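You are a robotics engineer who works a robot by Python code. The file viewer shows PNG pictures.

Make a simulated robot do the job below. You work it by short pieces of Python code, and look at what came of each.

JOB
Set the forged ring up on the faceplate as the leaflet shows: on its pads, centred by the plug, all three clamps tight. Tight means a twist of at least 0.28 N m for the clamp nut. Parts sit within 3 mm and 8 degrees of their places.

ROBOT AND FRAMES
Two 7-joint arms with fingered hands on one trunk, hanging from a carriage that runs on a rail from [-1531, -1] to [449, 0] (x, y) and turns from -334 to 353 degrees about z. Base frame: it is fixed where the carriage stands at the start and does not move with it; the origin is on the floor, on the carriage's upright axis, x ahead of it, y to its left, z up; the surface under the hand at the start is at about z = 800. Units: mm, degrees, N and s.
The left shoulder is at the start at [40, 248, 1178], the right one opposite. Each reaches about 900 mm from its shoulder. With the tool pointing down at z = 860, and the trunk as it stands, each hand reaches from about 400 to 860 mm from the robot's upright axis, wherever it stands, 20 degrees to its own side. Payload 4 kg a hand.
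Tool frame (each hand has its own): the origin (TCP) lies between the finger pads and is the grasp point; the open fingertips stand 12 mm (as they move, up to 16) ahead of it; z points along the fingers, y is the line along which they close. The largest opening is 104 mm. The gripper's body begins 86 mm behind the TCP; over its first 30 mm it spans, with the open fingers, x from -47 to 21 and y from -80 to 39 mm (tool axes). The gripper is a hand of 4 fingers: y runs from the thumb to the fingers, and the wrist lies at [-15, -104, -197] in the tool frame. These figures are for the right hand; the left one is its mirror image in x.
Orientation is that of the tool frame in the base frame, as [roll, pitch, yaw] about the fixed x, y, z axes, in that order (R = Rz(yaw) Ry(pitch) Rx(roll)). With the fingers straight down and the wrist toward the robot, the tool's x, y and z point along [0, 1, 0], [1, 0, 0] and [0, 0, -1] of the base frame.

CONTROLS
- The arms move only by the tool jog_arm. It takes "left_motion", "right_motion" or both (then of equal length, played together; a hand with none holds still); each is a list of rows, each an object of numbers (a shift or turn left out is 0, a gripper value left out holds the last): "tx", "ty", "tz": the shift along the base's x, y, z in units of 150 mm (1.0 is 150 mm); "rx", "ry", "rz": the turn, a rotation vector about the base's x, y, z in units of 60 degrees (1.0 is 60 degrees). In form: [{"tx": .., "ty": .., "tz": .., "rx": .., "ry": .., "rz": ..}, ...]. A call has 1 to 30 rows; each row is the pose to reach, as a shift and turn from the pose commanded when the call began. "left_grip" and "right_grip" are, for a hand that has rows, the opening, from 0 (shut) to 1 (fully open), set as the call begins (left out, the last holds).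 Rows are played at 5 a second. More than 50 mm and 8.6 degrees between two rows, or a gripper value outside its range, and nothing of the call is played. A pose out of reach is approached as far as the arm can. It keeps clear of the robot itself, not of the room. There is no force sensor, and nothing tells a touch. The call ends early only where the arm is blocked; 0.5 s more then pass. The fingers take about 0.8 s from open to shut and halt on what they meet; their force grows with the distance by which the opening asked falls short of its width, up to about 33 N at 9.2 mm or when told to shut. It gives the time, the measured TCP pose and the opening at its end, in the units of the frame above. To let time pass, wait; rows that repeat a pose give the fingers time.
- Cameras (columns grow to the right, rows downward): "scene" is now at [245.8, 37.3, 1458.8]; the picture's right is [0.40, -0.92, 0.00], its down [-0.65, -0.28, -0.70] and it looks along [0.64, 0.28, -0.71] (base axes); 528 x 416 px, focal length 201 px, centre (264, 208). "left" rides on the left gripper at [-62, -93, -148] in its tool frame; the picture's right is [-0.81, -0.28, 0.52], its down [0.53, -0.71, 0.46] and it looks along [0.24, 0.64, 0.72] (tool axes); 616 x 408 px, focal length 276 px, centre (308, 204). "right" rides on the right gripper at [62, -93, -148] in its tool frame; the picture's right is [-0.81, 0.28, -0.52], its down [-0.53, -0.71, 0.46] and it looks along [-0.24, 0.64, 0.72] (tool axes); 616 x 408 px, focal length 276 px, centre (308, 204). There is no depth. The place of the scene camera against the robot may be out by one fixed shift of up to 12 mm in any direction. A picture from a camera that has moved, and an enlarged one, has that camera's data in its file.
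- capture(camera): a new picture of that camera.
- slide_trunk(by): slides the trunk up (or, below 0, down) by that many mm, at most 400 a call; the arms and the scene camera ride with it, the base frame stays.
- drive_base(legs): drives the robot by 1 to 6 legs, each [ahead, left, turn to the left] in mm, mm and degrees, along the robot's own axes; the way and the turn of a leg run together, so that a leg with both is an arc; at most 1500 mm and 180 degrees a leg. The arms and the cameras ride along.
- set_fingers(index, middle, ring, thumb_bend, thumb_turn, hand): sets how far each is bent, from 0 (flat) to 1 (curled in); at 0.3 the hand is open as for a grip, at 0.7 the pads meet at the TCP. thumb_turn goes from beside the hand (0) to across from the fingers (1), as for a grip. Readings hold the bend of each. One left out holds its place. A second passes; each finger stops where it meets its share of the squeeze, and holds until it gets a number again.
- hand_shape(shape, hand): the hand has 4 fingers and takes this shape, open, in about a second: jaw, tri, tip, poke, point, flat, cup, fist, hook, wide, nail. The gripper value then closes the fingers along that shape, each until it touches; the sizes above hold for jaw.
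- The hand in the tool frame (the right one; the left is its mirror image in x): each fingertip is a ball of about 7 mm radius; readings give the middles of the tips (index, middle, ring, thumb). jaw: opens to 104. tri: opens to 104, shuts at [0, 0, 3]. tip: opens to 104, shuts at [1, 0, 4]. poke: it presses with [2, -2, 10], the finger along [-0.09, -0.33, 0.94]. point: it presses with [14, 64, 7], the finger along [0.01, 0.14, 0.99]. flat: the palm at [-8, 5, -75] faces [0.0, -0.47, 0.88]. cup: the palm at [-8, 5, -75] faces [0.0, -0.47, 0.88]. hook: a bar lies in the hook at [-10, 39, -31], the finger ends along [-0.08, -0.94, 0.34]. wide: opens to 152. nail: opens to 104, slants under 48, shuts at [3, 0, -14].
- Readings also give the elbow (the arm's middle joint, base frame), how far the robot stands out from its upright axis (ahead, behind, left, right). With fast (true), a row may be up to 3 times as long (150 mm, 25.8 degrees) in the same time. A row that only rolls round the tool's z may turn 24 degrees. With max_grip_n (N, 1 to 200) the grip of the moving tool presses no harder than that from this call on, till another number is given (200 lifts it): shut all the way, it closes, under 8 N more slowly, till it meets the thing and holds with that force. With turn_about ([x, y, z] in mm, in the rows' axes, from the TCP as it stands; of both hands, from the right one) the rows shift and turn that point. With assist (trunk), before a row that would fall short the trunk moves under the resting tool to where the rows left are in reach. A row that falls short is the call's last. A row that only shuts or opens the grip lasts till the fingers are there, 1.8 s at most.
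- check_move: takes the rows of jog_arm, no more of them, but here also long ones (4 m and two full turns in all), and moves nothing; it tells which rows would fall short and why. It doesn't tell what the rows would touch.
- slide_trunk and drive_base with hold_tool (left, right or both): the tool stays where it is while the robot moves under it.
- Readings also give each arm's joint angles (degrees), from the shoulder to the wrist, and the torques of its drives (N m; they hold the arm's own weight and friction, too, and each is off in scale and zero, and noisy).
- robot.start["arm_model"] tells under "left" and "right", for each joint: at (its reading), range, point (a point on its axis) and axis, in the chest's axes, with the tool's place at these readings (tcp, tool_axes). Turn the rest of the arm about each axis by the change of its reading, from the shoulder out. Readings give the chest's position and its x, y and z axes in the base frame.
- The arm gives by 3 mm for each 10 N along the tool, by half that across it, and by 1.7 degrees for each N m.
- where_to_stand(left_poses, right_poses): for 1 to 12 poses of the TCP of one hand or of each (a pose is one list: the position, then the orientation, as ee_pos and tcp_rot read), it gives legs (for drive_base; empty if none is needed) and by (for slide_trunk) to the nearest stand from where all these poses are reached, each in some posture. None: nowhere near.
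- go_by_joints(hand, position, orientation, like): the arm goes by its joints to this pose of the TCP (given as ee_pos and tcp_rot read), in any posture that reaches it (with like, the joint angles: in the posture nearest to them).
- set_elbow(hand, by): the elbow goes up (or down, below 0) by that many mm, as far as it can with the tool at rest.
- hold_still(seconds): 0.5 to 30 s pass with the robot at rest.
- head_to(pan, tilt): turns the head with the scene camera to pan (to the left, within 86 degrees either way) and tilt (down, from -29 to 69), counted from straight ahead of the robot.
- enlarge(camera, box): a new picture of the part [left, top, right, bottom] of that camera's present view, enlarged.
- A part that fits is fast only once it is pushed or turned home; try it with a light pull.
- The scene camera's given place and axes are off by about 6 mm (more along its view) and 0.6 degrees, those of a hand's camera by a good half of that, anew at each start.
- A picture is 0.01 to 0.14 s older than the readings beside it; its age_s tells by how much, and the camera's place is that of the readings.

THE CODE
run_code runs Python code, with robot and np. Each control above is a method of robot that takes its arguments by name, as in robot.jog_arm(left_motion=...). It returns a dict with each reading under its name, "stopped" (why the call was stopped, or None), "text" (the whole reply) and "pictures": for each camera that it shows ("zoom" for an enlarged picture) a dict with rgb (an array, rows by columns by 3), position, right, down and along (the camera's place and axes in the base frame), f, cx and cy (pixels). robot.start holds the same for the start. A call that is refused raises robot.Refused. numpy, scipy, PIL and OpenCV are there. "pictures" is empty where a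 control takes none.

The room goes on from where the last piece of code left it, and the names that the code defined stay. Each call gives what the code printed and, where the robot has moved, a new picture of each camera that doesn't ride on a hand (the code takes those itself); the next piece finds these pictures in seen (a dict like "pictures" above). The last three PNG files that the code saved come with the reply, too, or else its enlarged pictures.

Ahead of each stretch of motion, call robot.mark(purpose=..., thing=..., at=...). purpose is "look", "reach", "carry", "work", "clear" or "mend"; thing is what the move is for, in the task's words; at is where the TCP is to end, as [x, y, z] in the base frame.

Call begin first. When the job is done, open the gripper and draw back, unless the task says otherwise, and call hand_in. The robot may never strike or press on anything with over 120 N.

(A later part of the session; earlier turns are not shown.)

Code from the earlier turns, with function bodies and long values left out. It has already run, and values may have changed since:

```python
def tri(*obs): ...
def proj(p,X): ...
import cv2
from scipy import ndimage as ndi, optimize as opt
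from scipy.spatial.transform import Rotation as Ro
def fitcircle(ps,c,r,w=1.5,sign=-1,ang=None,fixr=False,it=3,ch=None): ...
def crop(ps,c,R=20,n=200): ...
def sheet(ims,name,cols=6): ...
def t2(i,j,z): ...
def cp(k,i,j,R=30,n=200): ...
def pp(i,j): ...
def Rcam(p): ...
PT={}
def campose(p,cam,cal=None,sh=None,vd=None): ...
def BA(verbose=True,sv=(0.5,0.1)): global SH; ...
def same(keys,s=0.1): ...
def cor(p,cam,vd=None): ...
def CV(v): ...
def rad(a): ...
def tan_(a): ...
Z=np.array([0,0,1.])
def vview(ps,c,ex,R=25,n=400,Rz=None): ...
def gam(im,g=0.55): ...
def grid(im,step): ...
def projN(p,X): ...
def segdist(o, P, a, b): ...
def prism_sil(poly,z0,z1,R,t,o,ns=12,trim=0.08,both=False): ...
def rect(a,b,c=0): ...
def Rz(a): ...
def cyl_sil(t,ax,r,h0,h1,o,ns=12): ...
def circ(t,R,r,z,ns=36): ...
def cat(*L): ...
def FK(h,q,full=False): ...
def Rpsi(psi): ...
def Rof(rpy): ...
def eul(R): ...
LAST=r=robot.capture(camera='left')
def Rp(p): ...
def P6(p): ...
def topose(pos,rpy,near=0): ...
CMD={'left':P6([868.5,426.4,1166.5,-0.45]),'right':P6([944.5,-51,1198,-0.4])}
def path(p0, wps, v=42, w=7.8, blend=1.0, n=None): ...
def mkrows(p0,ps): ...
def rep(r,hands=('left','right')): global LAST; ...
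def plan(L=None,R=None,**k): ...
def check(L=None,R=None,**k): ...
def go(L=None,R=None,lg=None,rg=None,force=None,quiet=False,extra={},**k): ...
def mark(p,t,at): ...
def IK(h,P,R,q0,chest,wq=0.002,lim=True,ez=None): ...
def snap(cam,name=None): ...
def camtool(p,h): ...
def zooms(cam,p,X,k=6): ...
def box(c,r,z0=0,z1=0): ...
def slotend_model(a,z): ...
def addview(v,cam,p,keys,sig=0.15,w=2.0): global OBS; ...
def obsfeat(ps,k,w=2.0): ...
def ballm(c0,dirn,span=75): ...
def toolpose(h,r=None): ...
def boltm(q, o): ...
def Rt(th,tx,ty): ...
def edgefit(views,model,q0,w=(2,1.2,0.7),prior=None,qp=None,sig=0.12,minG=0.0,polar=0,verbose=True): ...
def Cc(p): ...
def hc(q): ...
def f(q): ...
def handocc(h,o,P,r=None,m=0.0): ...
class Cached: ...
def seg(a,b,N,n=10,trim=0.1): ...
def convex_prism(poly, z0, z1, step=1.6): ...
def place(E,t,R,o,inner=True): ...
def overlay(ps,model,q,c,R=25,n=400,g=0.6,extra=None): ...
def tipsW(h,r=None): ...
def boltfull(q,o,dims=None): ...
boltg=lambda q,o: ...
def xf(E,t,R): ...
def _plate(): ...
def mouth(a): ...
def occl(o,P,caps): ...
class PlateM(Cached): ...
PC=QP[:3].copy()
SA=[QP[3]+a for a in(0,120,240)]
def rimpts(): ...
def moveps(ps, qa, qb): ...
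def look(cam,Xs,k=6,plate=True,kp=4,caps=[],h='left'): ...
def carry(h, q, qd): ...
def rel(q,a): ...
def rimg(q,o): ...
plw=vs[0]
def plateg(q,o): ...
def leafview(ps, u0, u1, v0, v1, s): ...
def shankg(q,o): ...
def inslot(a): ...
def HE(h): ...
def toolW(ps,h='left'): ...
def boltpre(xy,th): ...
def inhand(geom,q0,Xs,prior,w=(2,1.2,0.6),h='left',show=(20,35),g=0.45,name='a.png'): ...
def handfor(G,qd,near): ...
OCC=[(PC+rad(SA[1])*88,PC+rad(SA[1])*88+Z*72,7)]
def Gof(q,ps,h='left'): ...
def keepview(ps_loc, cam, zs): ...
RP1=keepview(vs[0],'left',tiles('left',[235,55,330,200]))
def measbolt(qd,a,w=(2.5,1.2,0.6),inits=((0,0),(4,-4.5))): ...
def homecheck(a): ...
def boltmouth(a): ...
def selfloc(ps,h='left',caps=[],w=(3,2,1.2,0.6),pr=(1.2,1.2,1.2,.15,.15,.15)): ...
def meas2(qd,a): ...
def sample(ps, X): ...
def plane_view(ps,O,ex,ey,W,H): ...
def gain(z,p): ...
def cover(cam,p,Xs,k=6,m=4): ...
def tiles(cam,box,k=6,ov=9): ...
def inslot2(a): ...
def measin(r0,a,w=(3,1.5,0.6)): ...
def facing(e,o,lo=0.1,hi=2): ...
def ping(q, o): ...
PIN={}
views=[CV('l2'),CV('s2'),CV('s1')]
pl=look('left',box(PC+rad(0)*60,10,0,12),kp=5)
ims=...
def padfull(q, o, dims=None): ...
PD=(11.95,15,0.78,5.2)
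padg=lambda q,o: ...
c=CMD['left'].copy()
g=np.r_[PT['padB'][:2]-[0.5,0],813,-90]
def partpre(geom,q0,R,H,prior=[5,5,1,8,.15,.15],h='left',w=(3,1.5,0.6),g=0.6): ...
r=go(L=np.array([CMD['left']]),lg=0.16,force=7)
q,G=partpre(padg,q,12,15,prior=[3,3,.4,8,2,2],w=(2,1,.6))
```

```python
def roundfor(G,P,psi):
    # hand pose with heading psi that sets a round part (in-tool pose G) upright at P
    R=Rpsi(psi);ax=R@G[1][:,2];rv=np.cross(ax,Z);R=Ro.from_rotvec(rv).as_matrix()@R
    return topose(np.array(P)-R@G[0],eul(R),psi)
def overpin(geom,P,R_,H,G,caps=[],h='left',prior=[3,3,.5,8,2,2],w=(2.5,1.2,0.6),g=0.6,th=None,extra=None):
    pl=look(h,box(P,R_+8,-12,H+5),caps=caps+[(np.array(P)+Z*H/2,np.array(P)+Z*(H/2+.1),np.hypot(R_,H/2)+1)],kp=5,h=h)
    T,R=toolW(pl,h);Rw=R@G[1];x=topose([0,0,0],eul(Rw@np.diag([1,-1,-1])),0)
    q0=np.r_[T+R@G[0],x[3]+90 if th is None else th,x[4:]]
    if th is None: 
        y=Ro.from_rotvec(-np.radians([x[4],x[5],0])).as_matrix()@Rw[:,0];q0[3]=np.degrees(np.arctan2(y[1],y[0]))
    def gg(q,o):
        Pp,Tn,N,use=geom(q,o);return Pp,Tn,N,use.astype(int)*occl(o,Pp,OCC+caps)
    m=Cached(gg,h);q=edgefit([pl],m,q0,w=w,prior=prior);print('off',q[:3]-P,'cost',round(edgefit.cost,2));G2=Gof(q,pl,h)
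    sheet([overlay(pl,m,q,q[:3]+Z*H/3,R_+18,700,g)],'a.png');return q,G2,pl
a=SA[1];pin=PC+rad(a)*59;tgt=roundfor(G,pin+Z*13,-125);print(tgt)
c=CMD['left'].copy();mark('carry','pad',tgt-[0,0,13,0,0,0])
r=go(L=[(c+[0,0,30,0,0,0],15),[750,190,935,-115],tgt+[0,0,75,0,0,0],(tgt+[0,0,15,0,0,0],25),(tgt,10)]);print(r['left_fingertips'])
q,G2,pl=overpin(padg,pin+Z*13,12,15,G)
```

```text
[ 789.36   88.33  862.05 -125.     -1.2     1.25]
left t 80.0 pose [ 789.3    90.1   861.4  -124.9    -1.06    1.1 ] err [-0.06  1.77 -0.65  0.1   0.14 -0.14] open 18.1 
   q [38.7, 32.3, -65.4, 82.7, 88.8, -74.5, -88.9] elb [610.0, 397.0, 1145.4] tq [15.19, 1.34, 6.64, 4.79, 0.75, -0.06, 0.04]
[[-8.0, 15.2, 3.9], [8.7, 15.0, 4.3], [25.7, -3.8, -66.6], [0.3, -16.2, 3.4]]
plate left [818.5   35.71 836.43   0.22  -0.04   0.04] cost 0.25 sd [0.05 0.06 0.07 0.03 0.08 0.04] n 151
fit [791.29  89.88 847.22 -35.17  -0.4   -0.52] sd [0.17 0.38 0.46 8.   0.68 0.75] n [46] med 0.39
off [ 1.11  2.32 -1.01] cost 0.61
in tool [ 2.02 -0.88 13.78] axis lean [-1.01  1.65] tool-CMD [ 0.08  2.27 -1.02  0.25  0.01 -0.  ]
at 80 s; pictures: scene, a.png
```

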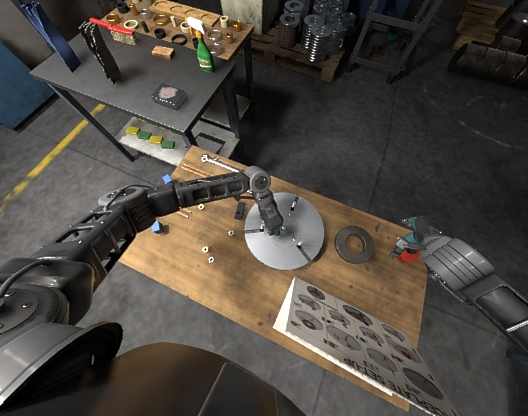

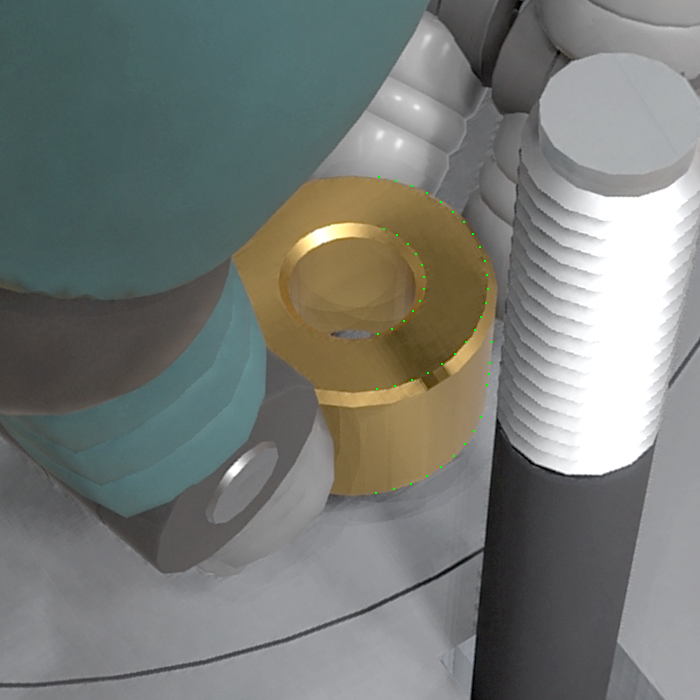

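```python
import inspect
def handocc(h,o,P,r=None,m=0.0):
    r=LAST if r is None else r;T,R=toolpose(h,r);tp=np.array(r[h+'_fingertips']);s=1 if h=='left' else -1
    caps=[(tp[3]+[0,0,1],tp[3]+[0,-8,-14],8.3+m),(tp[3]+[0,-10,-18],tp[3]+[0,-22,-40],8+m),(tp[3]*[1,.6,1]+[0,-28,-50],np.array([0,-37,-90.]),13+m)]
    for i in range(3): caps+=[(tp[i],tp[i]+[0,12,-20],7.0+m),(tp[i]+[0,12,-20],tp[i]*[1,.5,1]+[0,28,-50],8.5+m)]
    use=np.ones(len(P),bool);d=P-o;L=np.linalg.norm(d,axis=1);d=d/L[:,None]
    for a,b,rr in caps:
        S=T+(a+(b-a)*np.linspace(0,1,10)[:,None])@R.T;w=S[None]-o;al=(w*d[:,None]).sum(2);e2=(w*w).sum(2)-al**2
        use&=~((e2<rr*rr)&(al<L[:,None]+2)).any(1)
    if np.linalg.norm(R.T@(o-T)-[-62*s,-93,-148])<15:
        x=(P-o)@R*[s,1,1];zc_=x@[0.2436,0.6428,0.7263];u=308+276*(x@[-0.8098,-0.2775,0.5171])/zc_;v=204+276*(x@[0.5339,-0.7141,0.4529])/zc_
        poly=np.float32([(-999,140),(60,172),(160,155),(228,128),(255,132),(280,165),(255,200),(275,235),(275,275),(255,285),(222,285),(205,318),(150,358),(125,999),(-999,999)])
        use&=np.array([cv2.pointPolygonTest(poly,(float(a),float(b)),False)<0 for a,b in zip(u,v)])
    else:
        for a,b,rr in [([8*s,5,-60],[10*s,-30,-120],40),([10*s,-30,-120],[15*s,-104,-197],48),([-62*s,-93,-148],[-20*s,-100,-190],22)]:
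            a=np.array(a,float);S=T+(a+(np.array(b)-a)*np.linspace(0,1,10)[:,None])@R.T;w=S[None]-o;al=(w*d[:,None]).sum(2);e2=(w*w).sum(2)-al**2
            use&=~((e2<rr*rr)&(al<L[:,None])).any(1)
    return use
_sample=sample
def sample(ps,X):
    I=_sample(ps,X)
    if I.ndim==3:
        m=ndi.uniform_filter1d(np.nan_to_num(I),7,axis=1);teal=((m[...,1]>1.22*m[...,0]+3)&(m[...,2]>1.12*m[...,0]+2)&(m[...,2]<1.25*m[...,1])).any(1);I[teal]=np.nan
    return I
q,G2,pl=overpin(padg,pin+Z*13,12,15,G)
d=np.r_[pin[:2]-q[:2],0,0,0,0];c=CMD['left'].copy();dz=pin[2]-q[2]
r=go(L=np.array([c+d*0.7,c+d,c+d+[0,0,-2,0,0,0],c+d+[0,0,-5,0,0,0],c+d+[0,0,-9,0,0,0],c+d+[0,0,dz-0.8,0,0,0]]));print(r['left_fingertips'])
q,G3,pl=overpin(padg,pin,12,15,G2,prior=[3,3,3,8,2,2])
```

```text
plate left [818.5   35.71 836.42   0.22  -0.04   0.04] cost 0.26 sd [0.05 0.06 0.07 0.03 0.08 0.04] n 151
fit [791.27  89.85 847.17 -35.17  -0.29  -0.57] sd [0.17 0.36 0.41 8.   0.53 0.66] n [67] med 0.4
off [ 1.08  2.29 -1.06] cost 0.64
in tool [ 2.01 -0.83 13.83] axis lean [-0.99  1.77] tool-CMD [ 0.08  2.27 -1.02  0.25  0.01  0.  ]
left t 81.7 pose [ 788.7    86.    848.8  -124.9    -1.06    1.1 ] err [ 0.43 -0.04 -0.51  0.1   0.14 -0.14] open 18.8 
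   q [38.1, 31.2, -65.8, 80.8, 88.3, -73.7, -90.0] elb [611.8, 390.6, 1143.4] tq [14.21, 2.46, 5.63, 4.3, 0.49, 0.04, 0.09]
[[-8.4, 14.7, 4.3], [7.6, 14.2, 4.0], [25.3, -5.0, -64.1], [-0.5, -17.9, 3.5]]
plate left [819.03  34.41 836.43   0.27  -0.07   0.06] cost 0.32 sd [0.05 0.06 0.07 0.03 0.07 0.04] n 146
fit [790.04  87.52 835.66 -35.17   0.02   0.18] sd [0.23 0.54 0.65 8.   0.5  0.84] n [65] med 0.36
off [-0.14 -0.04  0.43] cost 0.49
in tool [ 1.11 -1.44 13.56] axis lean [-0.14  1.6 ] tool-CMD [ 0.32  1.22 -0.05  0.25 -0.02 -0.04]
at 82 s; pictures: scene, a.png
```

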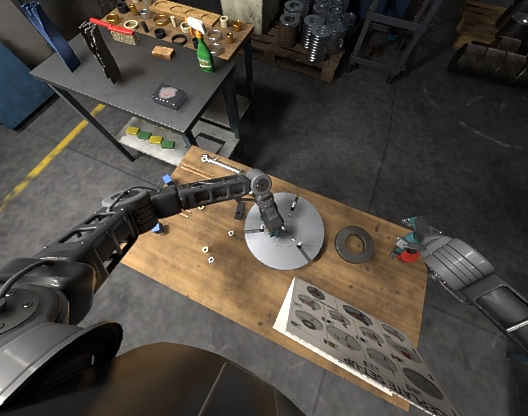

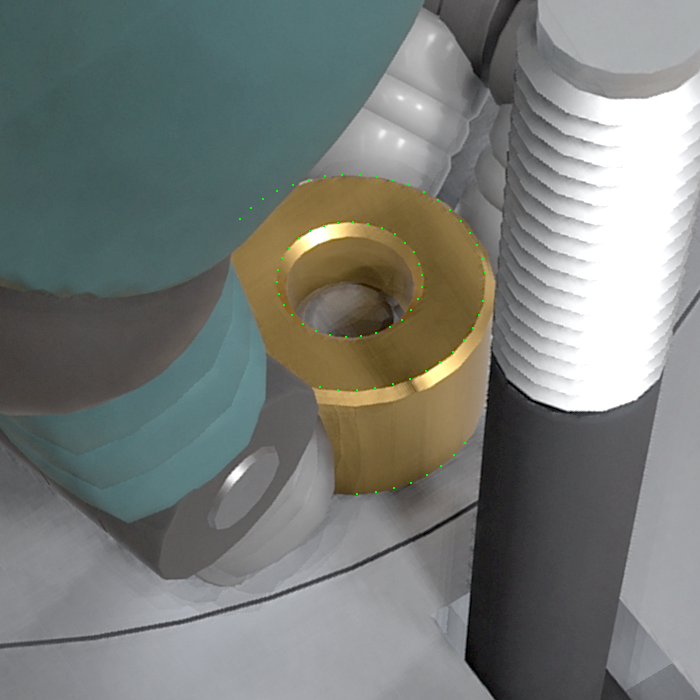

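```python
OCC.append((pin+Z*5,pin+Z*9,14.5))
c=CMD['left'].copy();mark('clear','pad',c+[0,0,85,0,0,0])
r=go(L=np.array([c]),lg=0.34,force=200,quiet=True)
g=np.r_[PT['padA'][:2]+[0.3,-0.7],813,-62];mark('reach','pad',g)
r=go(L=[(c+[0,0,92,0,0,0],35),[770,250,932,-90],[g[0],g[1],855,-62],(g,18)],v=45);print(r['left_fingertips'])
q,G=partpre(padg,[*PT['padA'][:2],799.8,0,0,0],12,15)
if np.abs(G[0][:2]).max()<2.5:
    r=go(L=np.array([CMD['left']]),lg=0.16,force=7);print(r['left_fingertips'])
    q,G=partpre(padg,q,12,15,prior=[3,3,.4,8,2,2],w=(2,1,.6))
```

```text
left t 86.3 pose [768.1  397.6  811.9  -62.1    0.05  -0.09] err [ 0.35  1.41 -1.1  -0.1   0.05 -0.09] open 36.2 
   q [10.1, 69.4, -50.0, 86.5, 116.0, -35.0, -83.1] elb [464.4, 544.1, 1233.9] tq [7.98, 13.02, 6.34, 2.47, 0.35, 0.15, 0.06]
[[-8.9, 25.3, 4.5], [8.3, 25.0, 4.4], [24.6, -6.4, -56.0], [-0.3, -26.3, 2.9]]
fit [768.33 396.09 801.42  -0.     0.02  -0.01] sd [0.23 0.14 0.37 8.   0.14 0.14] n [106] med 0.3
in tool [-0.05 -0.   11.94] axis lean [-0.08  0.09]
left t 87.2 pose [767.9  397.7  812.1  -62.1    0.14  -0.04] err [ 0.15  1.51 -0.9  -0.1   0.14 -0.04] open 20.7 
   q [10.1, 69.5, -50.1, 86.6, 115.9, -34.9, -83.0] elb [464.4, 544.1, 1233.9] tq [8.18, 13.36, 6.13, 2.2, 0.38, 0.0, 0.11]
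[[-8.8, 16.6, 3.8], [8.1, 16.6, 4.5], [24.6, -6.4, -56.0], [-0.9, -18.7, 3.3]]
fit [768.   396.38 801.39  -0.    -0.14  -0.  ] sd [0.22 0.2  0.32 8.   0.54 0.4 ] n [90] med 0.29
in tool [-0.12 -0.31 12.1 ] axis lean [ 0.02 -0.1 ]
at 87 s; pictures: scene, a.png
```

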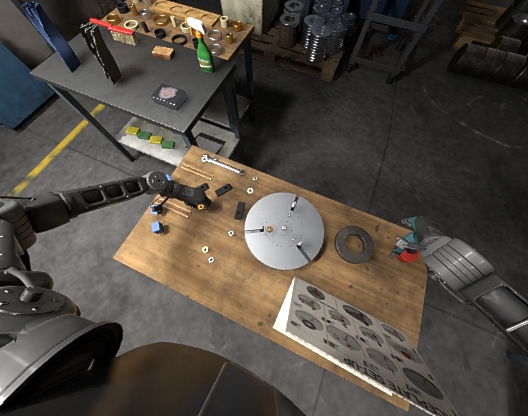

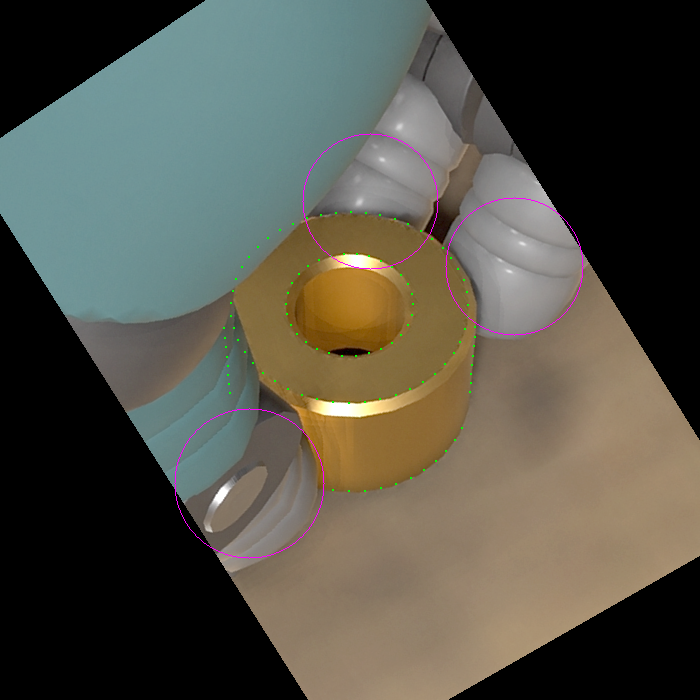

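```python
def setpad(a,psi,via):
    global q,G2
    pin=PC+rad(a)*59;tgt=roundfor(G,pin+Z*13,psi)-[0.5,0.8,-0.5,0,0,0]
    c=CMD['left'].copy();mark('carry','pad',tgt-[0,0,13,0,0,0])
    r=go(L=[(c+[0,0,30,0,0,0],15)]+via+[tgt+[0,0,75,0,0,0],(tgt+[0,0,15,0,0,0],25),(tgt,10)]);print(r['left_fingertips'])
    q,G2,pl=overpin(padg,pin+Z*13,12,15,G)
    if edgefit.cost>1.0 or np.abs(q[:2]-pin[:2]).max()>4: print('doubt');return
    d=np.r_[pin[:2]-q[:2],0,0,0,0];c=CMD['left'].copy();dz=pin[2]-q[2]
    r=go(L=np.array([c+d*0.7,c+d,c+d+[0,0,-2,0,0,0],c+d+[0,0,-5,0,0,0],c+d+[0,0,-9,0,0,0],c+d+[0,0,dz-0.6,0,0,0]]));print(r['left_fingertips'])
    q,G3,pl=overpin(padg,pin,12,15,G2,prior=[3,3,3,8,2,2]);OCC.append((pin+Z*5,pin+Z*9,14.5))
setpad(SA[2],-40,[[780,220,935,-52]])
```

```text
left t 91.4 pose [790.6  -14.6  861.7  -39.9   -0.22   0.05] err [ 0.24  0.95  0.87  0.1  -0.3  -0.02] open 19.1 
   q [21.0, 26.4, -63.0, 103.5, 14.7, -55.6, 27.1] elb [543.0, 368.0, 1086.1] tq [9.98, -1.09, 4.49, 6.62, -0.27, 0.68, 0.07]
[[-8.0, 15.7, 4.9], [9.2, 14.9, 3.9], [25.6, -3.9, -65.7], [-0.3, -16.2, 3.1]]
plate left [820.27  35.22 835.1    0.17  -0.08   0.05] cost 0.26 sd [0.05 0.06 0.07 0.04 0.05 0.07] n 148
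fit [791.79 -14.81 848.94  22.17   0.29   0.05] sd [0.32 0.15 0.39 8.   0.55 0.44] n [80] med 0.33
off [ 1.25 -0.19  0.71] cost 0.57
in tool [ 0.15 -0.24 12.24] axis lean [-0.4   0.57] tool-CMD [ 1.48  0.55  0.35  0.18 -0.46 -0.2 ]
left t 92.8 pose [789.3  -14.4  849.3  -40.     0.27   0.17] err [0.19 0.97 2.79 0.   0.19 0.1 ] open 18.6 
   q [20.5, 25.7, -63.4, 101.5, 14.0, -54.3, 27.0] elb [539.2, 362.1, 1084.0] tq [9.89, -1.04, 4.1, 5.14, -0.16, 0.48, 0.01]
[[-7.7, 15.2, 4.3], [8.9, 15.1, 2.8], [25.6, -3.9, -65.7], [0.4, -16.5, 2.5]]
plate left [819.01  34.92 835.25   0.14  -0.03   0.02] cost 0.2 sd [0.05 0.06 0.07 0.04 0.05 0.07] n 140
fit [790.68 -14.42 835.41  22.16   0.05   0.17] sd [0.46 0.18 0.59 8.   0.58 0.45] n [83] med 0.35
off [0.15 0.21 0.18] cost 0.55
in tool [ 0.6  -0.36 12.13] axis lean [0.04 0.09] tool-CMD [ 1.48  0.25  1.03  0.17 -0.06  0.01]
at 93 s; pictures: scene, a.png
```

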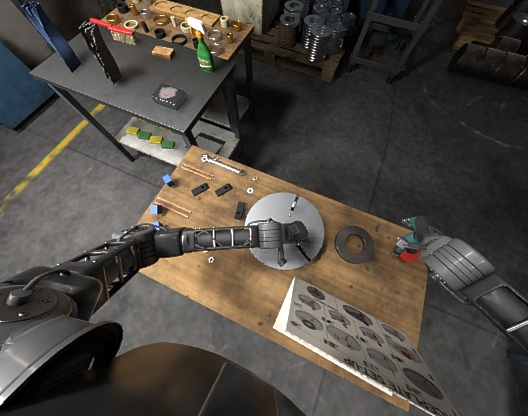

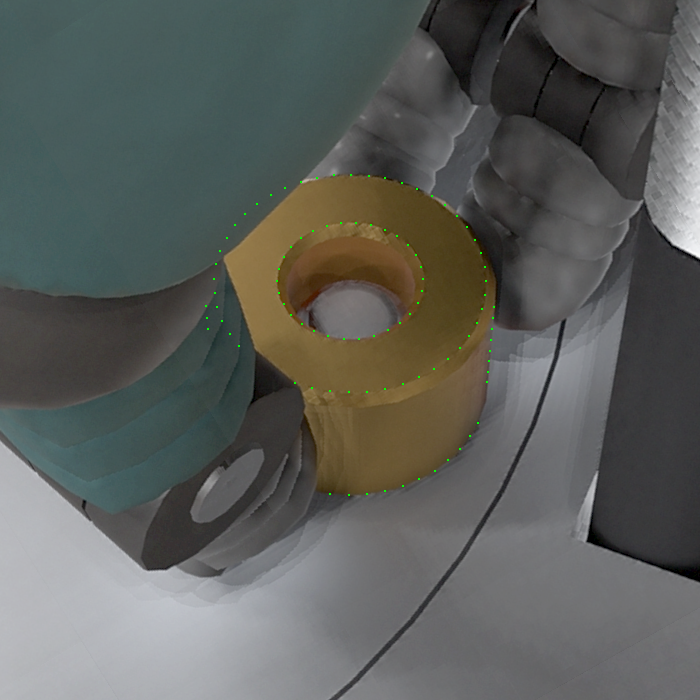

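```python
c=CMD['left'].copy();g=np.r_[PT['padC'][:2]+[0,-0.3],813,-30]
r=robot.check_move(left_motion=mkrows(c,path(c,[c+[0,0,92,0,0,0],[690,160,932,-35],[g[0],g[1],855,-30],g,[g[0],g[1],845,-30],[740,170,935,15],[879,37,935,65],[879,37,848,65]])[1::2]));print(r['text'])
if 'every row' in r['text']:
    mark('clear','pad',c+[0,0,85,0,0,0])
    r=go(L=np.array([c]),lg=0.34,force=200,quiet=True)
    mark('reach','pad',g)
    r=go(L=[(c+[0,0,92,0,0,0],35),[690,160,932,-35],[g[0],g[1],855,-30],(g,18)],v=45);print(r['left_fingertips'])
    q,G=partpre(padg,[*PT['padC'][:2],799.8,0,0,0],12,15)
    if np.abs(G[0][:2]).max()<2.5:
        r=go(L=np.array([CMD['left']]),lg=0.16,force=7);print(r['left_fingertips'])
        q,G=partpre(padg,q,12,15,prior=[3,3,.4,8,2,2],w=(2,1,.6))
```

```text
every row is in reach
left fingertips at the last pose, as now bent (base frame): [[892.0, 48.0, 855.0], [877.0, 55.0, 856.0], [854.0, 44.0, 925.0], [871.0, 22.0, 856.0]]
left t 97.7 pose [618.6  286.2  811.5  -29.9    0.14   0.04] err [ 1.34 -1.7  -1.5   0.1   0.14  0.04] open 36.9 
   q [-20.6, 76.5, -48.0, 121.1, -23.5, -23.8, 74.8] elb [408.5, 558.2, 1265.1] tq [2.62, 10.16, 2.94, 4.72, -0.08, 0.08, -0.03]
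[[-6.7, 24.7, 3.8], [9.3, 25.1, 3.7], [25.1, -7.0, -55.9], [-0.5, -26.2, 2.8]]
fit [617.83 288.78 800.83  -0.     0.02   0.01] sd [0.27 0.05 0.39 8.   0.14 0.14] n [114] med 0.6
in tool [ 0.9  -1.76 12.36] axis lean [-0.01  0.13]
left t 99.0 pose [618.8  286.4  811.7  -29.9    0.14   0.04] err [ 1.54 -1.5  -1.3   0.1   0.14  0.04] open 18.4 
   q [-20.6, 76.5, -48.0, 121.1, -23.4, -23.9, 74.8] elb [408.5, 558.2, 1265.1] tq [2.57, 9.6, 3.09, 4.74, -0.2, 0.18, 0.07]
[[-8.6, 16.2, 4.3], [8.8, 15.3, 4.6], [25.3, -7.5, -60.8], [0.2, -16.8, 2.2]]
fit [619.47 287.87 800.99  -0.     0.78   0.22] sd [0.3  0.12 0.34 8.   0.52 0.49] n [84] med 0.51
in tool [ 0.71  0.07 12.44] axis lean [-0.53  0.69]
at 99 s; pictures: scene, a.png
```

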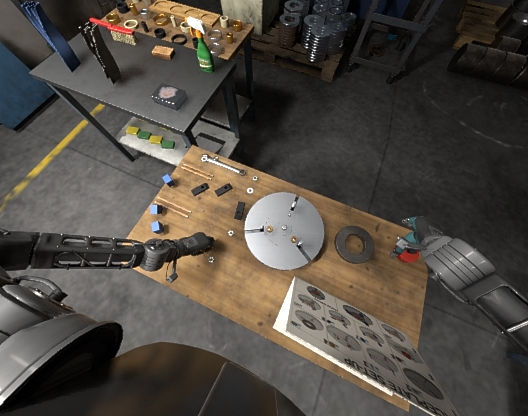

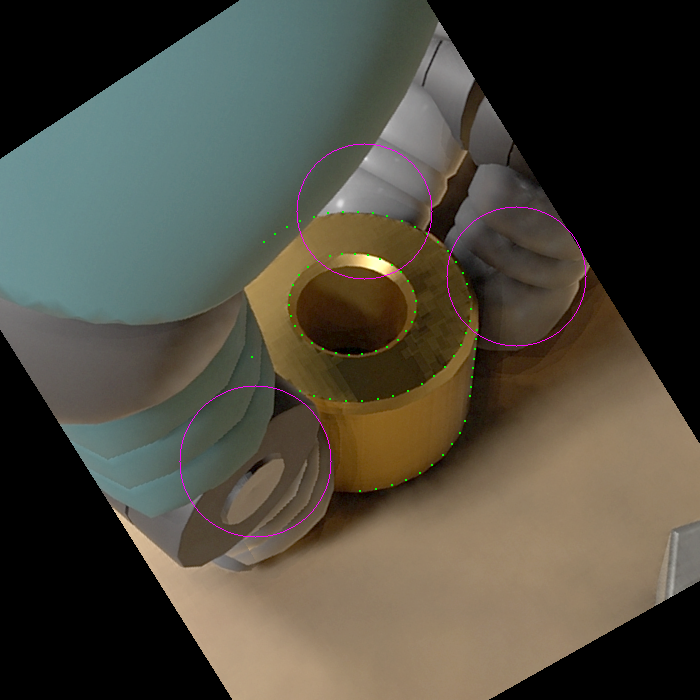

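```python
c=CMD['left'].copy()
r=robot.check_move(left_motion=mkrows(c,path(c,[c+[0,0,30,0,0,0],[720,185,935,20],[879,37,935,82],[879,37,848,82]])));print(r['text'])
if 'every row' in r['text']: setpad(SA[0],82,[[720,185,938,20]])
```

```text
every row is in reach
left fingertips at the last pose, as now bent (base frame): [[889.0, 52.0, 844.0], [872.0, 54.0, 844.0], [853.0, 34.0, 908.0], [876.0, 21.0, 845.0]]
left t 105.4 pose [880.2   35.9  860.8   82.1    0.53  -0.58] err [ 1.28  0.23 -0.37  0.1  -0.08  0.04] open 17.9 
   q [52.8, 0.8, -87.1, 60.2, 34.6, -105.4, 146.0] elb [677.2, 219.2, 1171.3] tq [16.62, -4.64, 5.08, 3.73, -0.42, -0.67, 0.06]
[[-8.5, 14.7, 3.7], [8.8, 15.3, 4.6], [25.5, -4.6, -66.1], [0.2, -16.8, 2.2]]
plate left [817.98  37.89 836.16   0.18  -0.05   0.04] cost 1.04 sd [0.05 0.06 0.08 0.04 0.08 0.05] n 154
fit [880.76  36.41 848.03 111.94  -0.14   0.31] sd [0.13 0.32 0.38 8.   0.53 0.46] n [96] med 0.36
off [ 1.91 -0.36 -0.2 ] cost 0.91
in tool [ 0.56 -0.74 12.63] axis lean [-0.77  0.98] tool-CMD [ 2.37  1.23 -0.49  0.08  0.12  0.02]
left t 107.1 pose [878.7   36.6  848.5   82.1    0.43  -0.56] err [ 1.68  0.57  0.74  0.1  -0.18  0.05] open 16.5 
   q [51.8, 0.1, -87.3, 58.3, 33.9, -103.9, 145.8] elb [675.9, 217.7, 1163.7] tq [17.0, -2.8, 4.68, 3.18, -0.44, -0.53, 0.12]
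[[-8.5, 14.7, 3.7], [8.8, 15.3, 4.6], [25.5, -4.5, -64.8], [-0.1, -18.1, 3.1]]
plate left [818.64  37.03 834.99   0.23   0.33   0.12] cost 1.12 sd [0.06 0.08 0.09 0.04 0.09 0.05] n 144
fit [879.45  36.64 836.03 111.87  -0.5   -0.38] sd [0.16 0.43 0.54 8.   0.54 0.46] n [102] med 0.37
off [ 0.59 -0.13  0.8 ] cost 0.91
in tool [ 0.6  -0.95 12.83] axis lean [-0.14  0.78] tool-CMD [ 3.02  1.41  1.11  0.03 -0.36 -0.01]
at 107 s; pictures: scene, a.png
```

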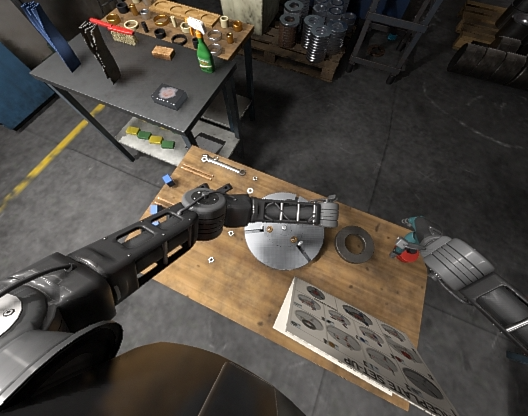

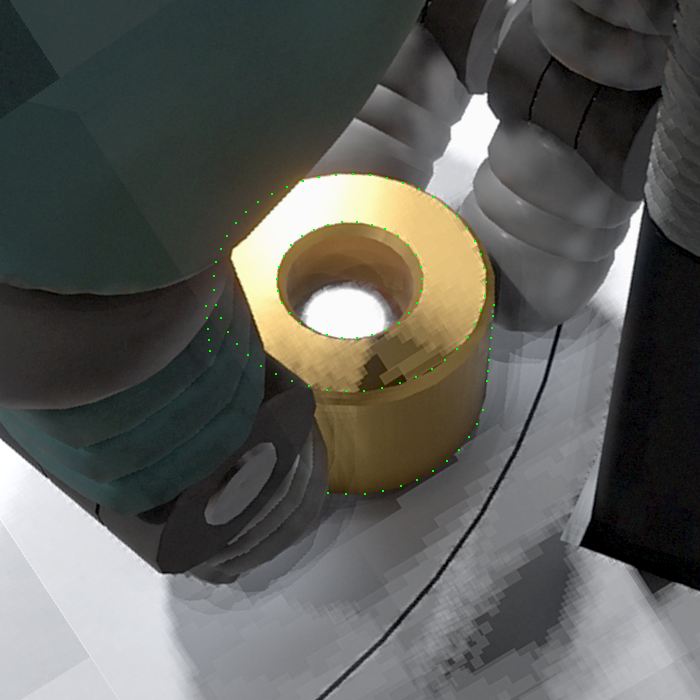

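```python
def ringfull(q,o,dims=None):
    R_,H,ch,ri,ci=q[6:] if dims is None else dims
    t=q[:3];R=Rt(0,q[4],q[5]);n=72
    a=circ(t,R,R_-ch,H,n);b=circ(t,R,R_,H-ch,n);c=circ(t,R,R_,ch,n);d=circ(t,R,ri+ci,H,n);e=circ(t,R,ri,H-ci,n);f=circ(t,R,ri,ci,n)
    s=cyl_sil(t,R[:,2],R_,2.5,H-2.5,o,8)
    X=f[0]+(o-f[0])*((H-ci)/(o[2]-f[0][:,2]))[:,None]-t
    return cat(a+(facing(a,o,0.1)|facing(a,o,-2,-0.75),),b+(facing(b,o,-0.62),),c+(facing(c,o),),d+(facing(d,o,-2,-.1)|facing(d,o,.75),),e+(facing(e,o,-2,0.62),),f+(facing(f,o,-2,-.1)&(np.hypot(X[:,0],X[:,1])<ri-1),),s+(np.ones(16,bool),))
rv=look('right',box([877,-261,799],80,0,30),k=4,plate=False,h='right')
ringv=[CV('s1'),CV('s2'),RP1]
def notleft(q,o):
    P,Tn,N,use=ringfull(q,o)
    if o[2]<1100: use=use&(P[:,0]<860)
    return P,Tn,N,use
qr_=edgefit(ringv,notleft,[877.5,-261,799.15,0,0,0,74.5,26,1.2,40,1.2],w=(3,2,1,.6),prior=[3,3,.1,1,.01,.01,2,4,.5,2,.5])
q2=edgefit([rv],Cached(lambda q,o:ringfull(q,o,qr_[6:]),'right'),qr_[:6],w=(4,2,1),prior=[4,4,4,1,.15,.15])
def plugfull(q,o,dims=None):
    R_,H,ch,rs,rk,hk0,hk1=q[6:] if dims is None else dims
    t=q[:3];R=Rt(0,q[4],q[5]);n=60;ax=R[:,2]
    a=circ(t,R,R_-ch,H,n);b=circ(t,R,R_,H-ch,n);s=cyl_sil(t,ax,R_,16,H-2,o,8)
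    k=circ(t,R,rk,hk1,30);k2=circ(t,R,rk,hk0,30);ks=cyl_sil(t,ax,rk,hk0+1,hk1-1,o,6);ss=cyl_sil(t,ax,rs,H+1,H+10,o,6);sb=circ(t,R,rs,H,24)
    clear=lambda e:segdist(o,e[0],t+ax*(H+5),t+ax*hk1)>rk+1
    return cat(a+((facing(a,o,0.1)|facing(a,o,-2,-0.75))&clear(a),),b+(facing(b,o,-0.62)&clear(b),),s+(np.ones(16,bool),),k+(facing(k,o,-2,0),),k2+(facing(k2,o),),ks+(np.ones(12,bool),),ss+(np.ones(12,bool),),sb+(facing(sb,o),))
pq=np.array([913,-437,799.15,0,0,0,39.5,34,1,8,14,56,68])
sheet([overlay(RP1,notleft,qr_,qr_[:3]+Z*13,90,600),overlay(ringv[1],notleft,qr_,qr_[:3]+Z*13,90,600),overlay(rv,lambda q,o:ringfull(q,o,qr_[6:]),q2,q2[:3]+Z*13,90,600),overlay(RP1,plugfull,pq,pq[:3]+Z*30,60,600),overlay(ringv[1],plugfull,pq,pq[:3]+Z*30,60,600),overlay(vs_plug:=plw,plugfull,pq,pq[:3]+Z*30,60,600)],'a.png',3)
```

```text
fit [ 877.05 -260.4   799.16    0.      0.      0.     74.57   27.44    0.94   39.09    1.87] sd [0.09 0.08 0.09 1.   0.01 0.01 0.07 0.15 0.09 0.07 0.11] n [268, 271, 83] med 0.51
fit [ 879.17 -259.13  791.66    0.      0.     -0.  ] sd [0.12 0.09 0.35 1.   0.14 0.14] n [232] med 1.34
at 107 s; pictures: a.png
```

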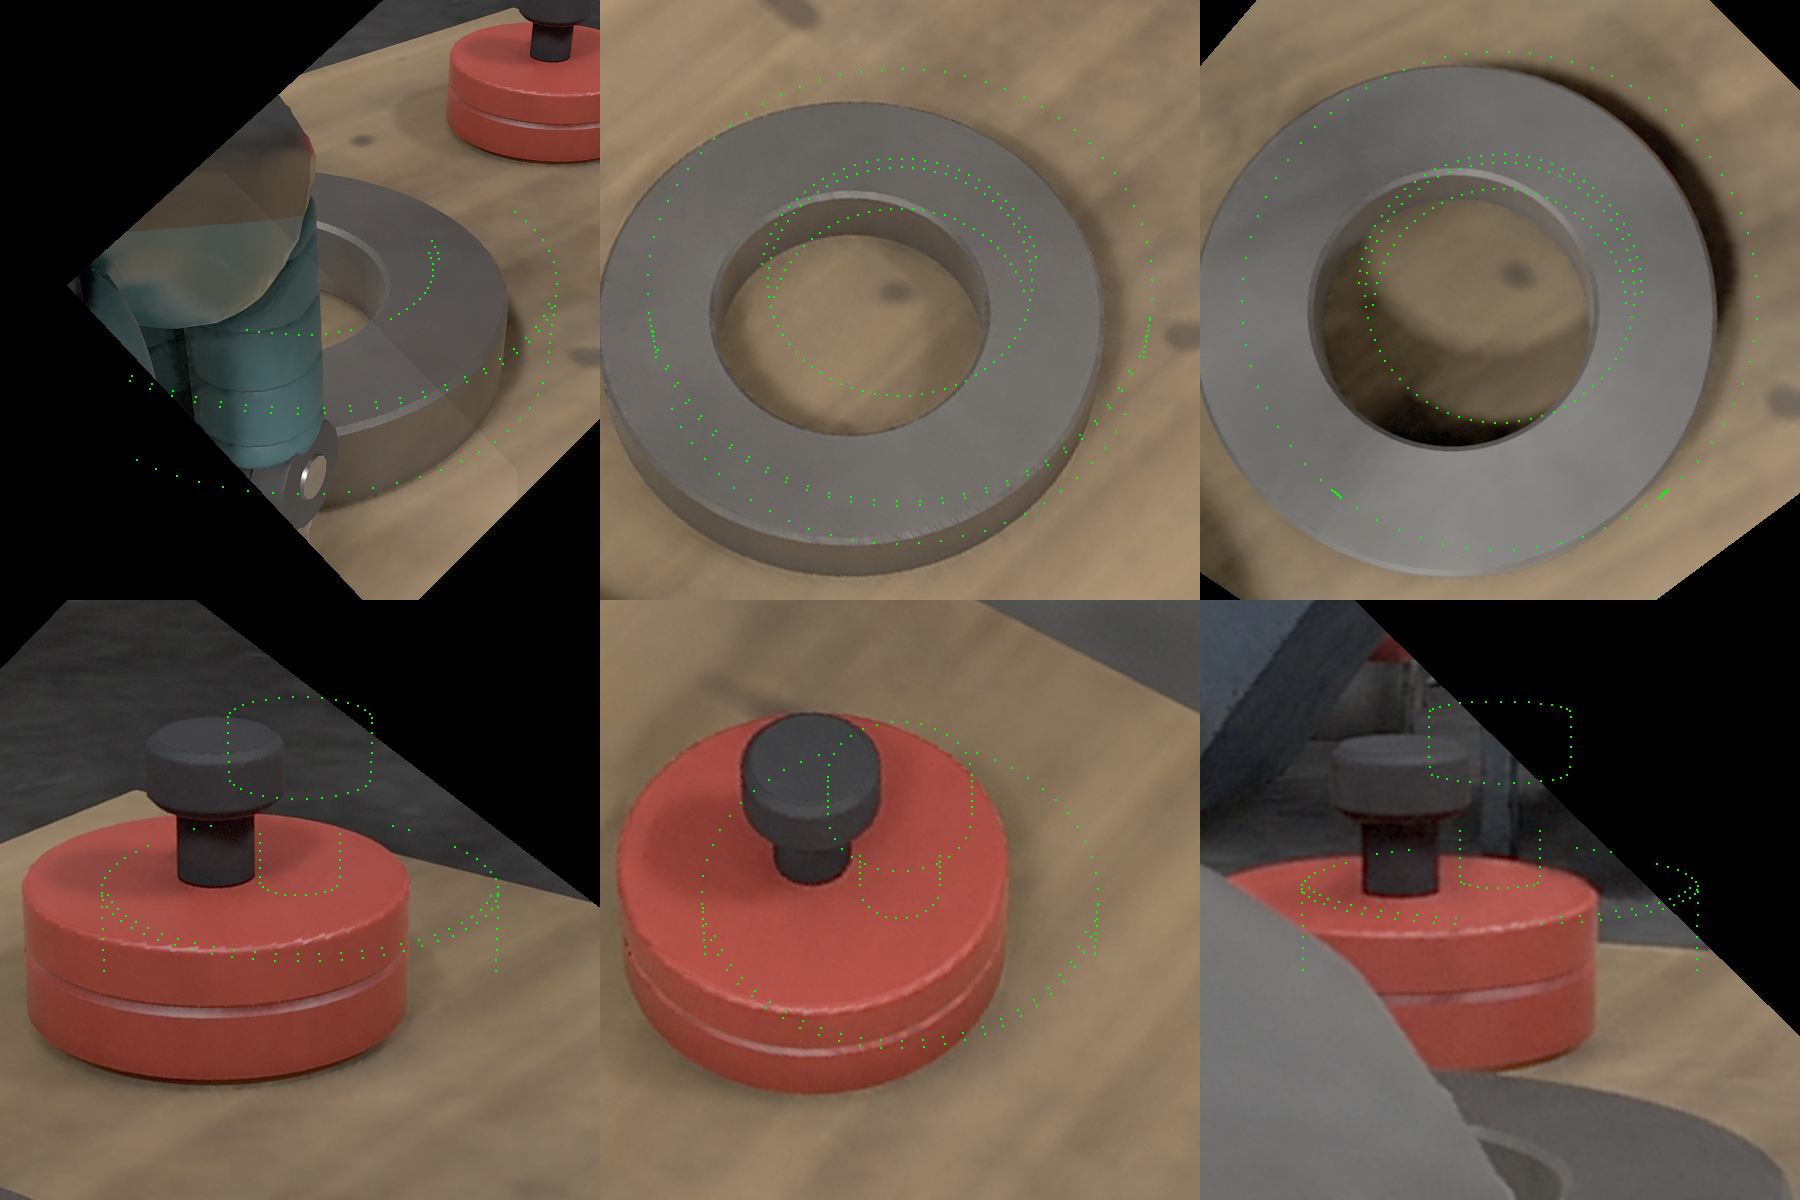

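```python
qr_=edgefit(ringv,notleft,[877.5,-242,799.15,0,0,0,74.5,26,1.5,40,1.8],w=(3,2,1,.6),prior=[3,3,.1,1,.01,.01,2,4,.5,2,.5])
q2=edgefit([rv],Cached(lambda q,o:ringfull(q,o,qr_[6:]),'right'),qr_[:6],w=(4,2,1),prior=[4,4,4,1,.15,.15])
x,_=tri(*[(ps[0],*proj(ps[0],X)) for ps,X in[]]) if False else (None,None)
pq=edgefit([RP1,ringv[0],ringv[1]],plugfull,[932,-435,799.15,0,0,0,39.3,32,1,8,14,52,66],w=(4,3,2,1,.6),prior=[4,4,.1,1,.01,.01,1,4,.3,1,1,4,4])
sheet([overlay(RP1,notleft,qr_,qr_[:3]+Z*13,90,600),overlay(ringv[1],notleft,qr_,qr_[:3]+Z*13,90,600),overlay(rv,lambda q,o:ringfull(q,o,qr_[6:]),q2,q2[:3]+Z*13,90,600),overlay(RP1,plugfull,pq,pq[:3]+Z*30,60,600),overlay(ringv[1],plugfull,pq,pq[:3]+Z*30,60,600),overlay(vs_plug:=plw,plugfull,pq,pq[:3]+Z*30,60,600)],'a.png',3)
```

```text
fit [ 880.24 -242.49  799.28    0.     -0.      0.     74.86   23.14    0.08   40.23    0.23] sd [0.1  0.08 0.09 1.   0.01 0.01 0.07 0.16 0.09 0.07 0.11] n [278, 277, 63] med 0.46
fit [ 879.5  -244.22  799.15    0.     -0.03   -0.14] sd [0.09 0.07 0.28 1.   0.14 0.14] n [234] med 0.92
fit [ 933.34 -435.41  799.14    0.     -0.     -0.     39.44   30.7     0.15    7.73   13.6    49.3    60.42] sd [0.12 0.15 0.1  1.   0.01 0.01 0.06 0.16 0.08 0.11 0.1  0.21 0.23] n [154, 159, 159] med 0.31
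at 107 s; pictures: a.png
```

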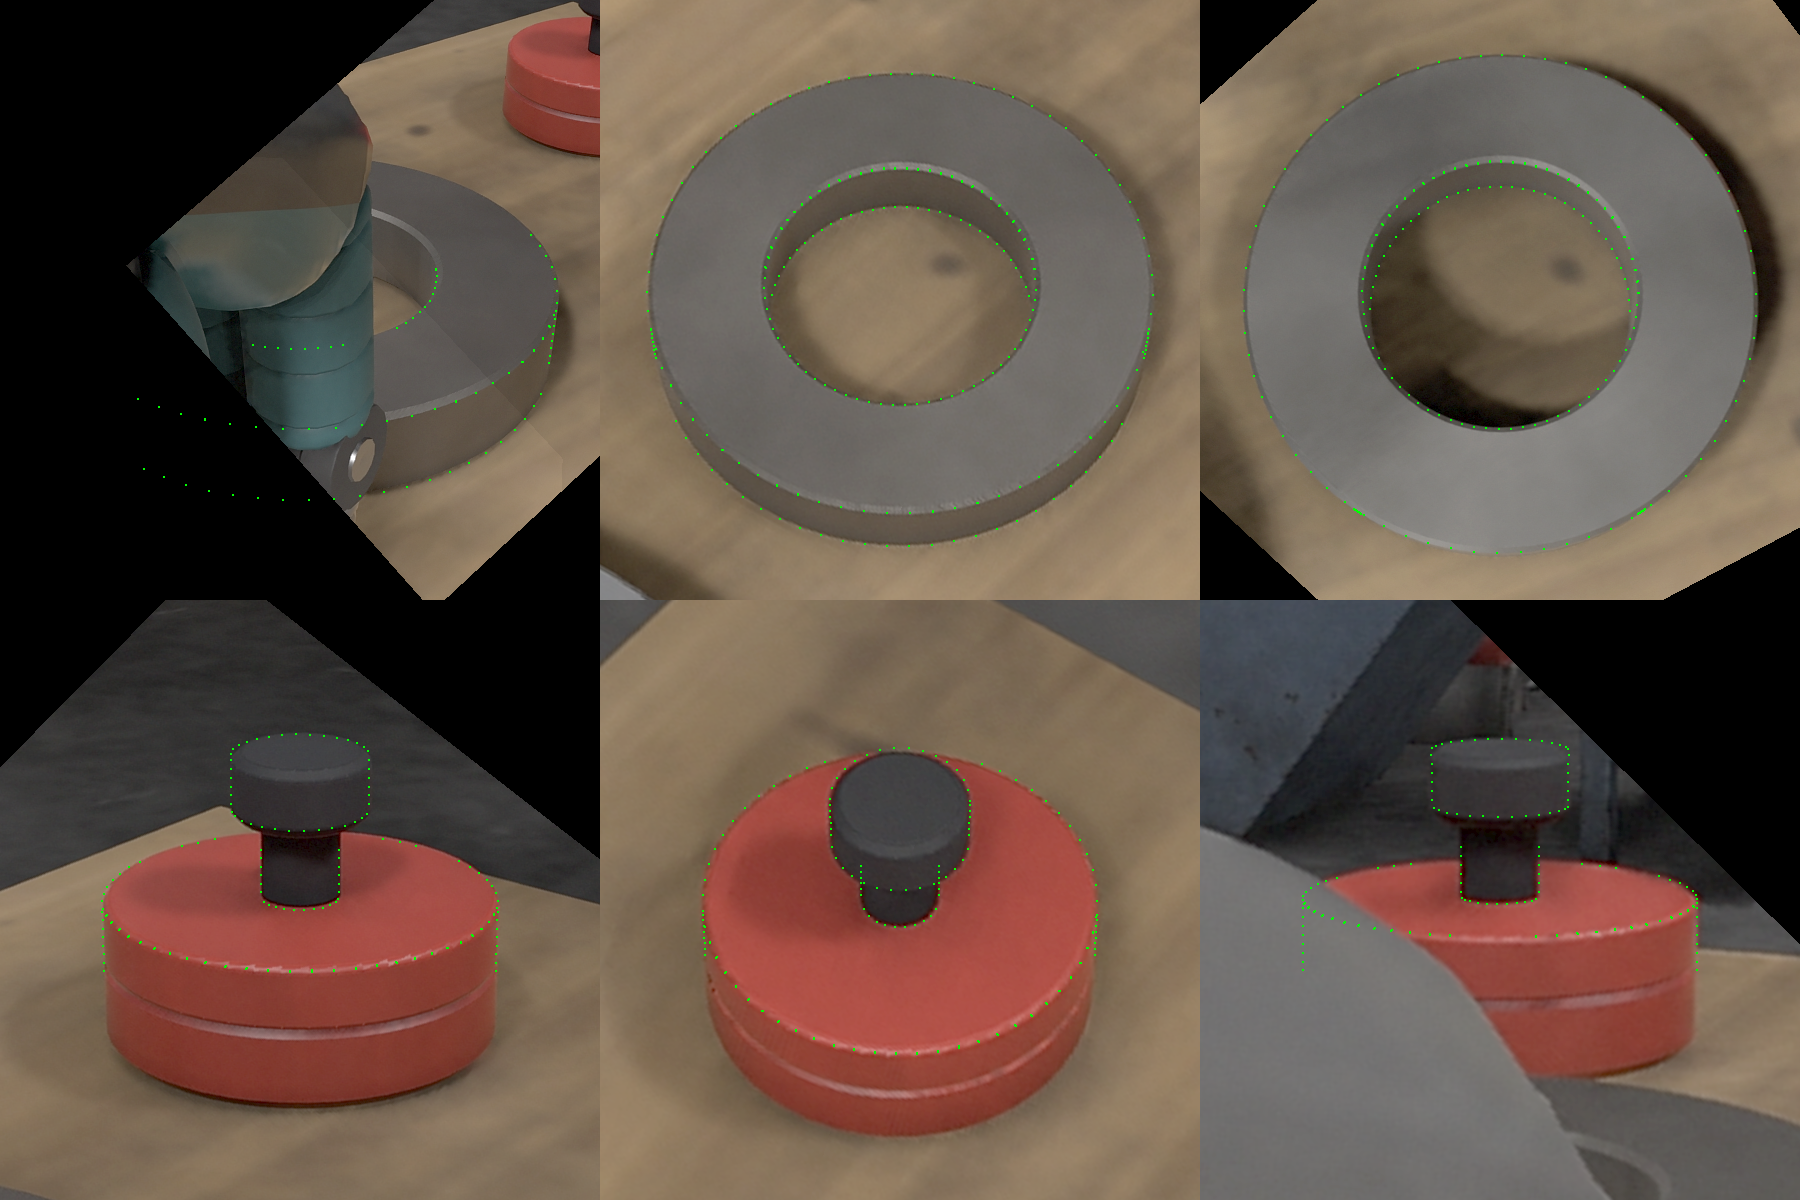

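```python
RING=np.array([880.1,-242.7,799.15]);PLUG=pq[:3].copy()
def ringposes(C,tilt=10,rr=56.0,dz=17.0):
    return P6([C[0],C[1]+rr,C[2]+dz,-90,-tilt,0]),P6([C[0],C[1]-rr,C[2]+dz,90,tilt,0])
def asp(p): return [float(x) for x in np.r_[p[:3],eul(Rp(p))]]
L1,R1=ringposes(RING);L2,R2=ringposes(PC+Z*15)
print(Rp(L1)[:,2],Rp(R1)[:,2])
print(robot.where_to_stand(left_poses=[asp(L1),asp(L2)],right_poses=[asp(R1),asp(R2)])['text'])
np.set_printoptions(precision=1)
for ch in(np.array([377.4,0,1362]),np.array([449,0,1362.])):
    for ez in(1150,1250):
        print(ch,ez)
        for P in(L1,L2): print(' L',*IK('left',P[:3],Rp(P),np.array([40,20,-65,70,80,-60,-60.]),ch,ez=ez))
        for P in(R1,R2): print(' R',*IK('right',P[:3],Rp(P),np.array([46,50,-59,85,100,-61,-60.]),ch,ez=ez))
np.set_printoptions(precision=2)
```

```text
[ 0.   -0.17 -0.98] [ 0.    0.17 -0.98]
legs: []
by: -300.0
[ 377.4    0.  1362. ] 1150
 L [ 41.2 -18.4 -39.6  24.8  66.1 -49.6 -82.7] 0.005396678679056262 [ 633.9  127.5 1150.5]
 L [ 33.2  41.1 -62.7  89.   94.6 -49.3 -69.3] 6.951563077574757e-05 [ 572.8  440.9 1150. ]
 R [  32.9   39.1  -46.8   53.   106.5  -70.8 -105.1] 0.00018949823970857997 [ 579.5 -435.5 1150. ]
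 R [ 40.2  34.  -72.7  87.   91.3 -43.4 -60.7] 4.4434710338218295e-05 [ 608.7 -405.5 1150. ]
[ 377.4    0.  1362. ] 1250
 L [  60.3  -15.5 -123.6   25.3  164.   -33.9  -93.3] 0.26215638920239004 [ 674.7  137.1 1195.8]
 L [  66.5   42.9 -109.2   89.   131.5  -28.2  -83.6] 0.00037294248445921024 [ 649.4  447.8 1249.9]
 R [  64.7   42.7 -116.4   53.   164.   -54.9 -122.9] 0.042612555342533505 [ 644.  -448.3 1239.9]
 R [  69.6   32.6 -113.8   87.   130.5  -22.   -75.7] 0.00033542608746207957 [ 683.6 -399.4 1249.9]
[ 449.    0. 1362.] 1150
 L [ 49.6   0.9 -93.4  56.5  97.7 -28.6 -56.2] 0.00012805883975040434 [ 735.1  222.7 1149.9]
 L [ 23.8  47.6 -60.5 102.7  87.1 -45.3 -62.9] 8.754565431056073e-05 [ 599.2  469.9 1150. ]
 R [  17.9   48.4  -40.4   72.9  105.9  -65.5 -100.3] 0.00010674988249111415 [ 582.3 -477.7 1150. ]
 R [ 35.4  40.6 -75.2 100.7  81.5 -38.5 -50.6] 0.00012245808290704886 [ 649.2 -437.  1150. ]
[ 449.    0. 1362.] 1250
 L [  67.8   -6.  -127.9   56.5  164.   -14.5  -88.4] 0.12020278317310482 [ 778.2  190.3 1223.4]
 L [  63.7   49.8 -110.4  102.7  116.4  -21.5  -71.8] 0.00029904076554593853 [ 691.7  477.6 1249.9]
 R [  59.9   55.8 -109.    72.9  152.7  -46.4 -118.9] 0.0005173013642334034 [ 662.8 -500.2 1249.8]
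 R [  68.7   37.9 -116.6  100.7  107.3  -14.6  -54.6] 0.00015065175451143536 [ 738.3 -425.8 1249.9]
at 107 s; pictures: scene
```

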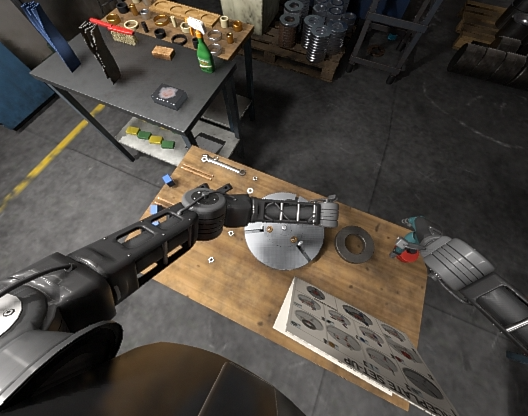

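```python
c=CMD['left'].copy();mark('clear','pad',c+[0,0,90,0,0,0])
r=go(L=np.array([c]),lg=0.34,force=200,quiet=True)
W=[(c+[0,0,92,0,0,0],35),[812,60,975,-90,-10,0]]
r=check(L=W)
if 'every row' in r['text']:
    r=go(L=W,v=45,w=8.3)
    ch0=np.array(r['chest position']);ax0=np.array(r['chest axes'])
    mark('reach','forged ring',L1)
    r=robot.drive_base(legs=[[66,0,0]]);print(r['text'])
```

```text
{'left': 27} every row is in reach
left fingertips at the last pose, as now bent (base frame): [[803.0, 35.0, 975.0], [821.0, 36.0, 975.0], [837.0, 77.0, 1029.0], [812.0, 89.0, 967.0]]
left t 114.3 pose [812.4   61.1  974.8  -90.17  -9.9    0.33] err [ 0.4   1.1  -0.2  -0.17  0.1   0.33] open 36.5 
   q [106.3, 29.6, -147.1, 104.4, 18.2, 18.3, 58.8] elb [705.2, 392.1, 1419.6] tq [16.09, -1.31, 6.01, -0.99, 0.38, 0.4, 0.07]
time_s: 115.5
left_ee_pos: [877.2, 59.9, 975.0]
left_tcp_rot: [170.1, 0.3, -0.2]
left_opening: 36.5
left_shape: tri
left_bend: [0.56, 0.57, 0.95, 0.55, 1.0]
left_fingertips: [[-9.3, 25.7, 4.9], [9.7, 25.3, 4.0], [24.8, -6.8, -55.3], [-0.4, -26.8, 2.7]]
left_joint angles: [106.3, 29.6, -147.0, 104.5, 18.3, 18.2, 58.8]
left_joint torques: [16.72, -0.17, 5.92, -0.86, 0.25, 0.41, 0.08]
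left_elbow: [770.7, 391.7, 1420.7]
right_ee_pos: [938.0, -292.5, 1032.0]
right_tcp_rot: [-179.9, 0.1, 80.1]
right_opening: 103.7
right_shape: jaw
right_bend: [0.3, 0.3, 0.3, 0.3, 0.97]
right_fingertips: [[5.8, 57.6, 2.4], [-11.4, 59.0, 3.4], [-27.9, 59.3, 0.3], [0.1, -59.1, 1.4]]
right_joint angles: [67.7, 70.3, -88.4, 122.4, -143.4, 64.4, -104.6]
right_joint torques: [11.06, 3.56, 7.94, 2.46, -0.39, -0.15, 0.14]
right_elbow: [604.9, -544.2, 1309.6]
trunk travel left (down, up): [-485.0, 278.0]
robot x, y, heading: [444.7, -0.1, -0.3]
stands out: [574.0, 94.0, 474.0, 613.0]
chest position: [441.3, -0.4, 1362.7]
chest axes: [[1.0, -0.0093, 0.0003], [0.0093, 1.0, 0.0], [-0.0003, 0.0, 1.0]]
head pan, tilt: [25.1, 68.8]
at 116 s; pictures: scene
```

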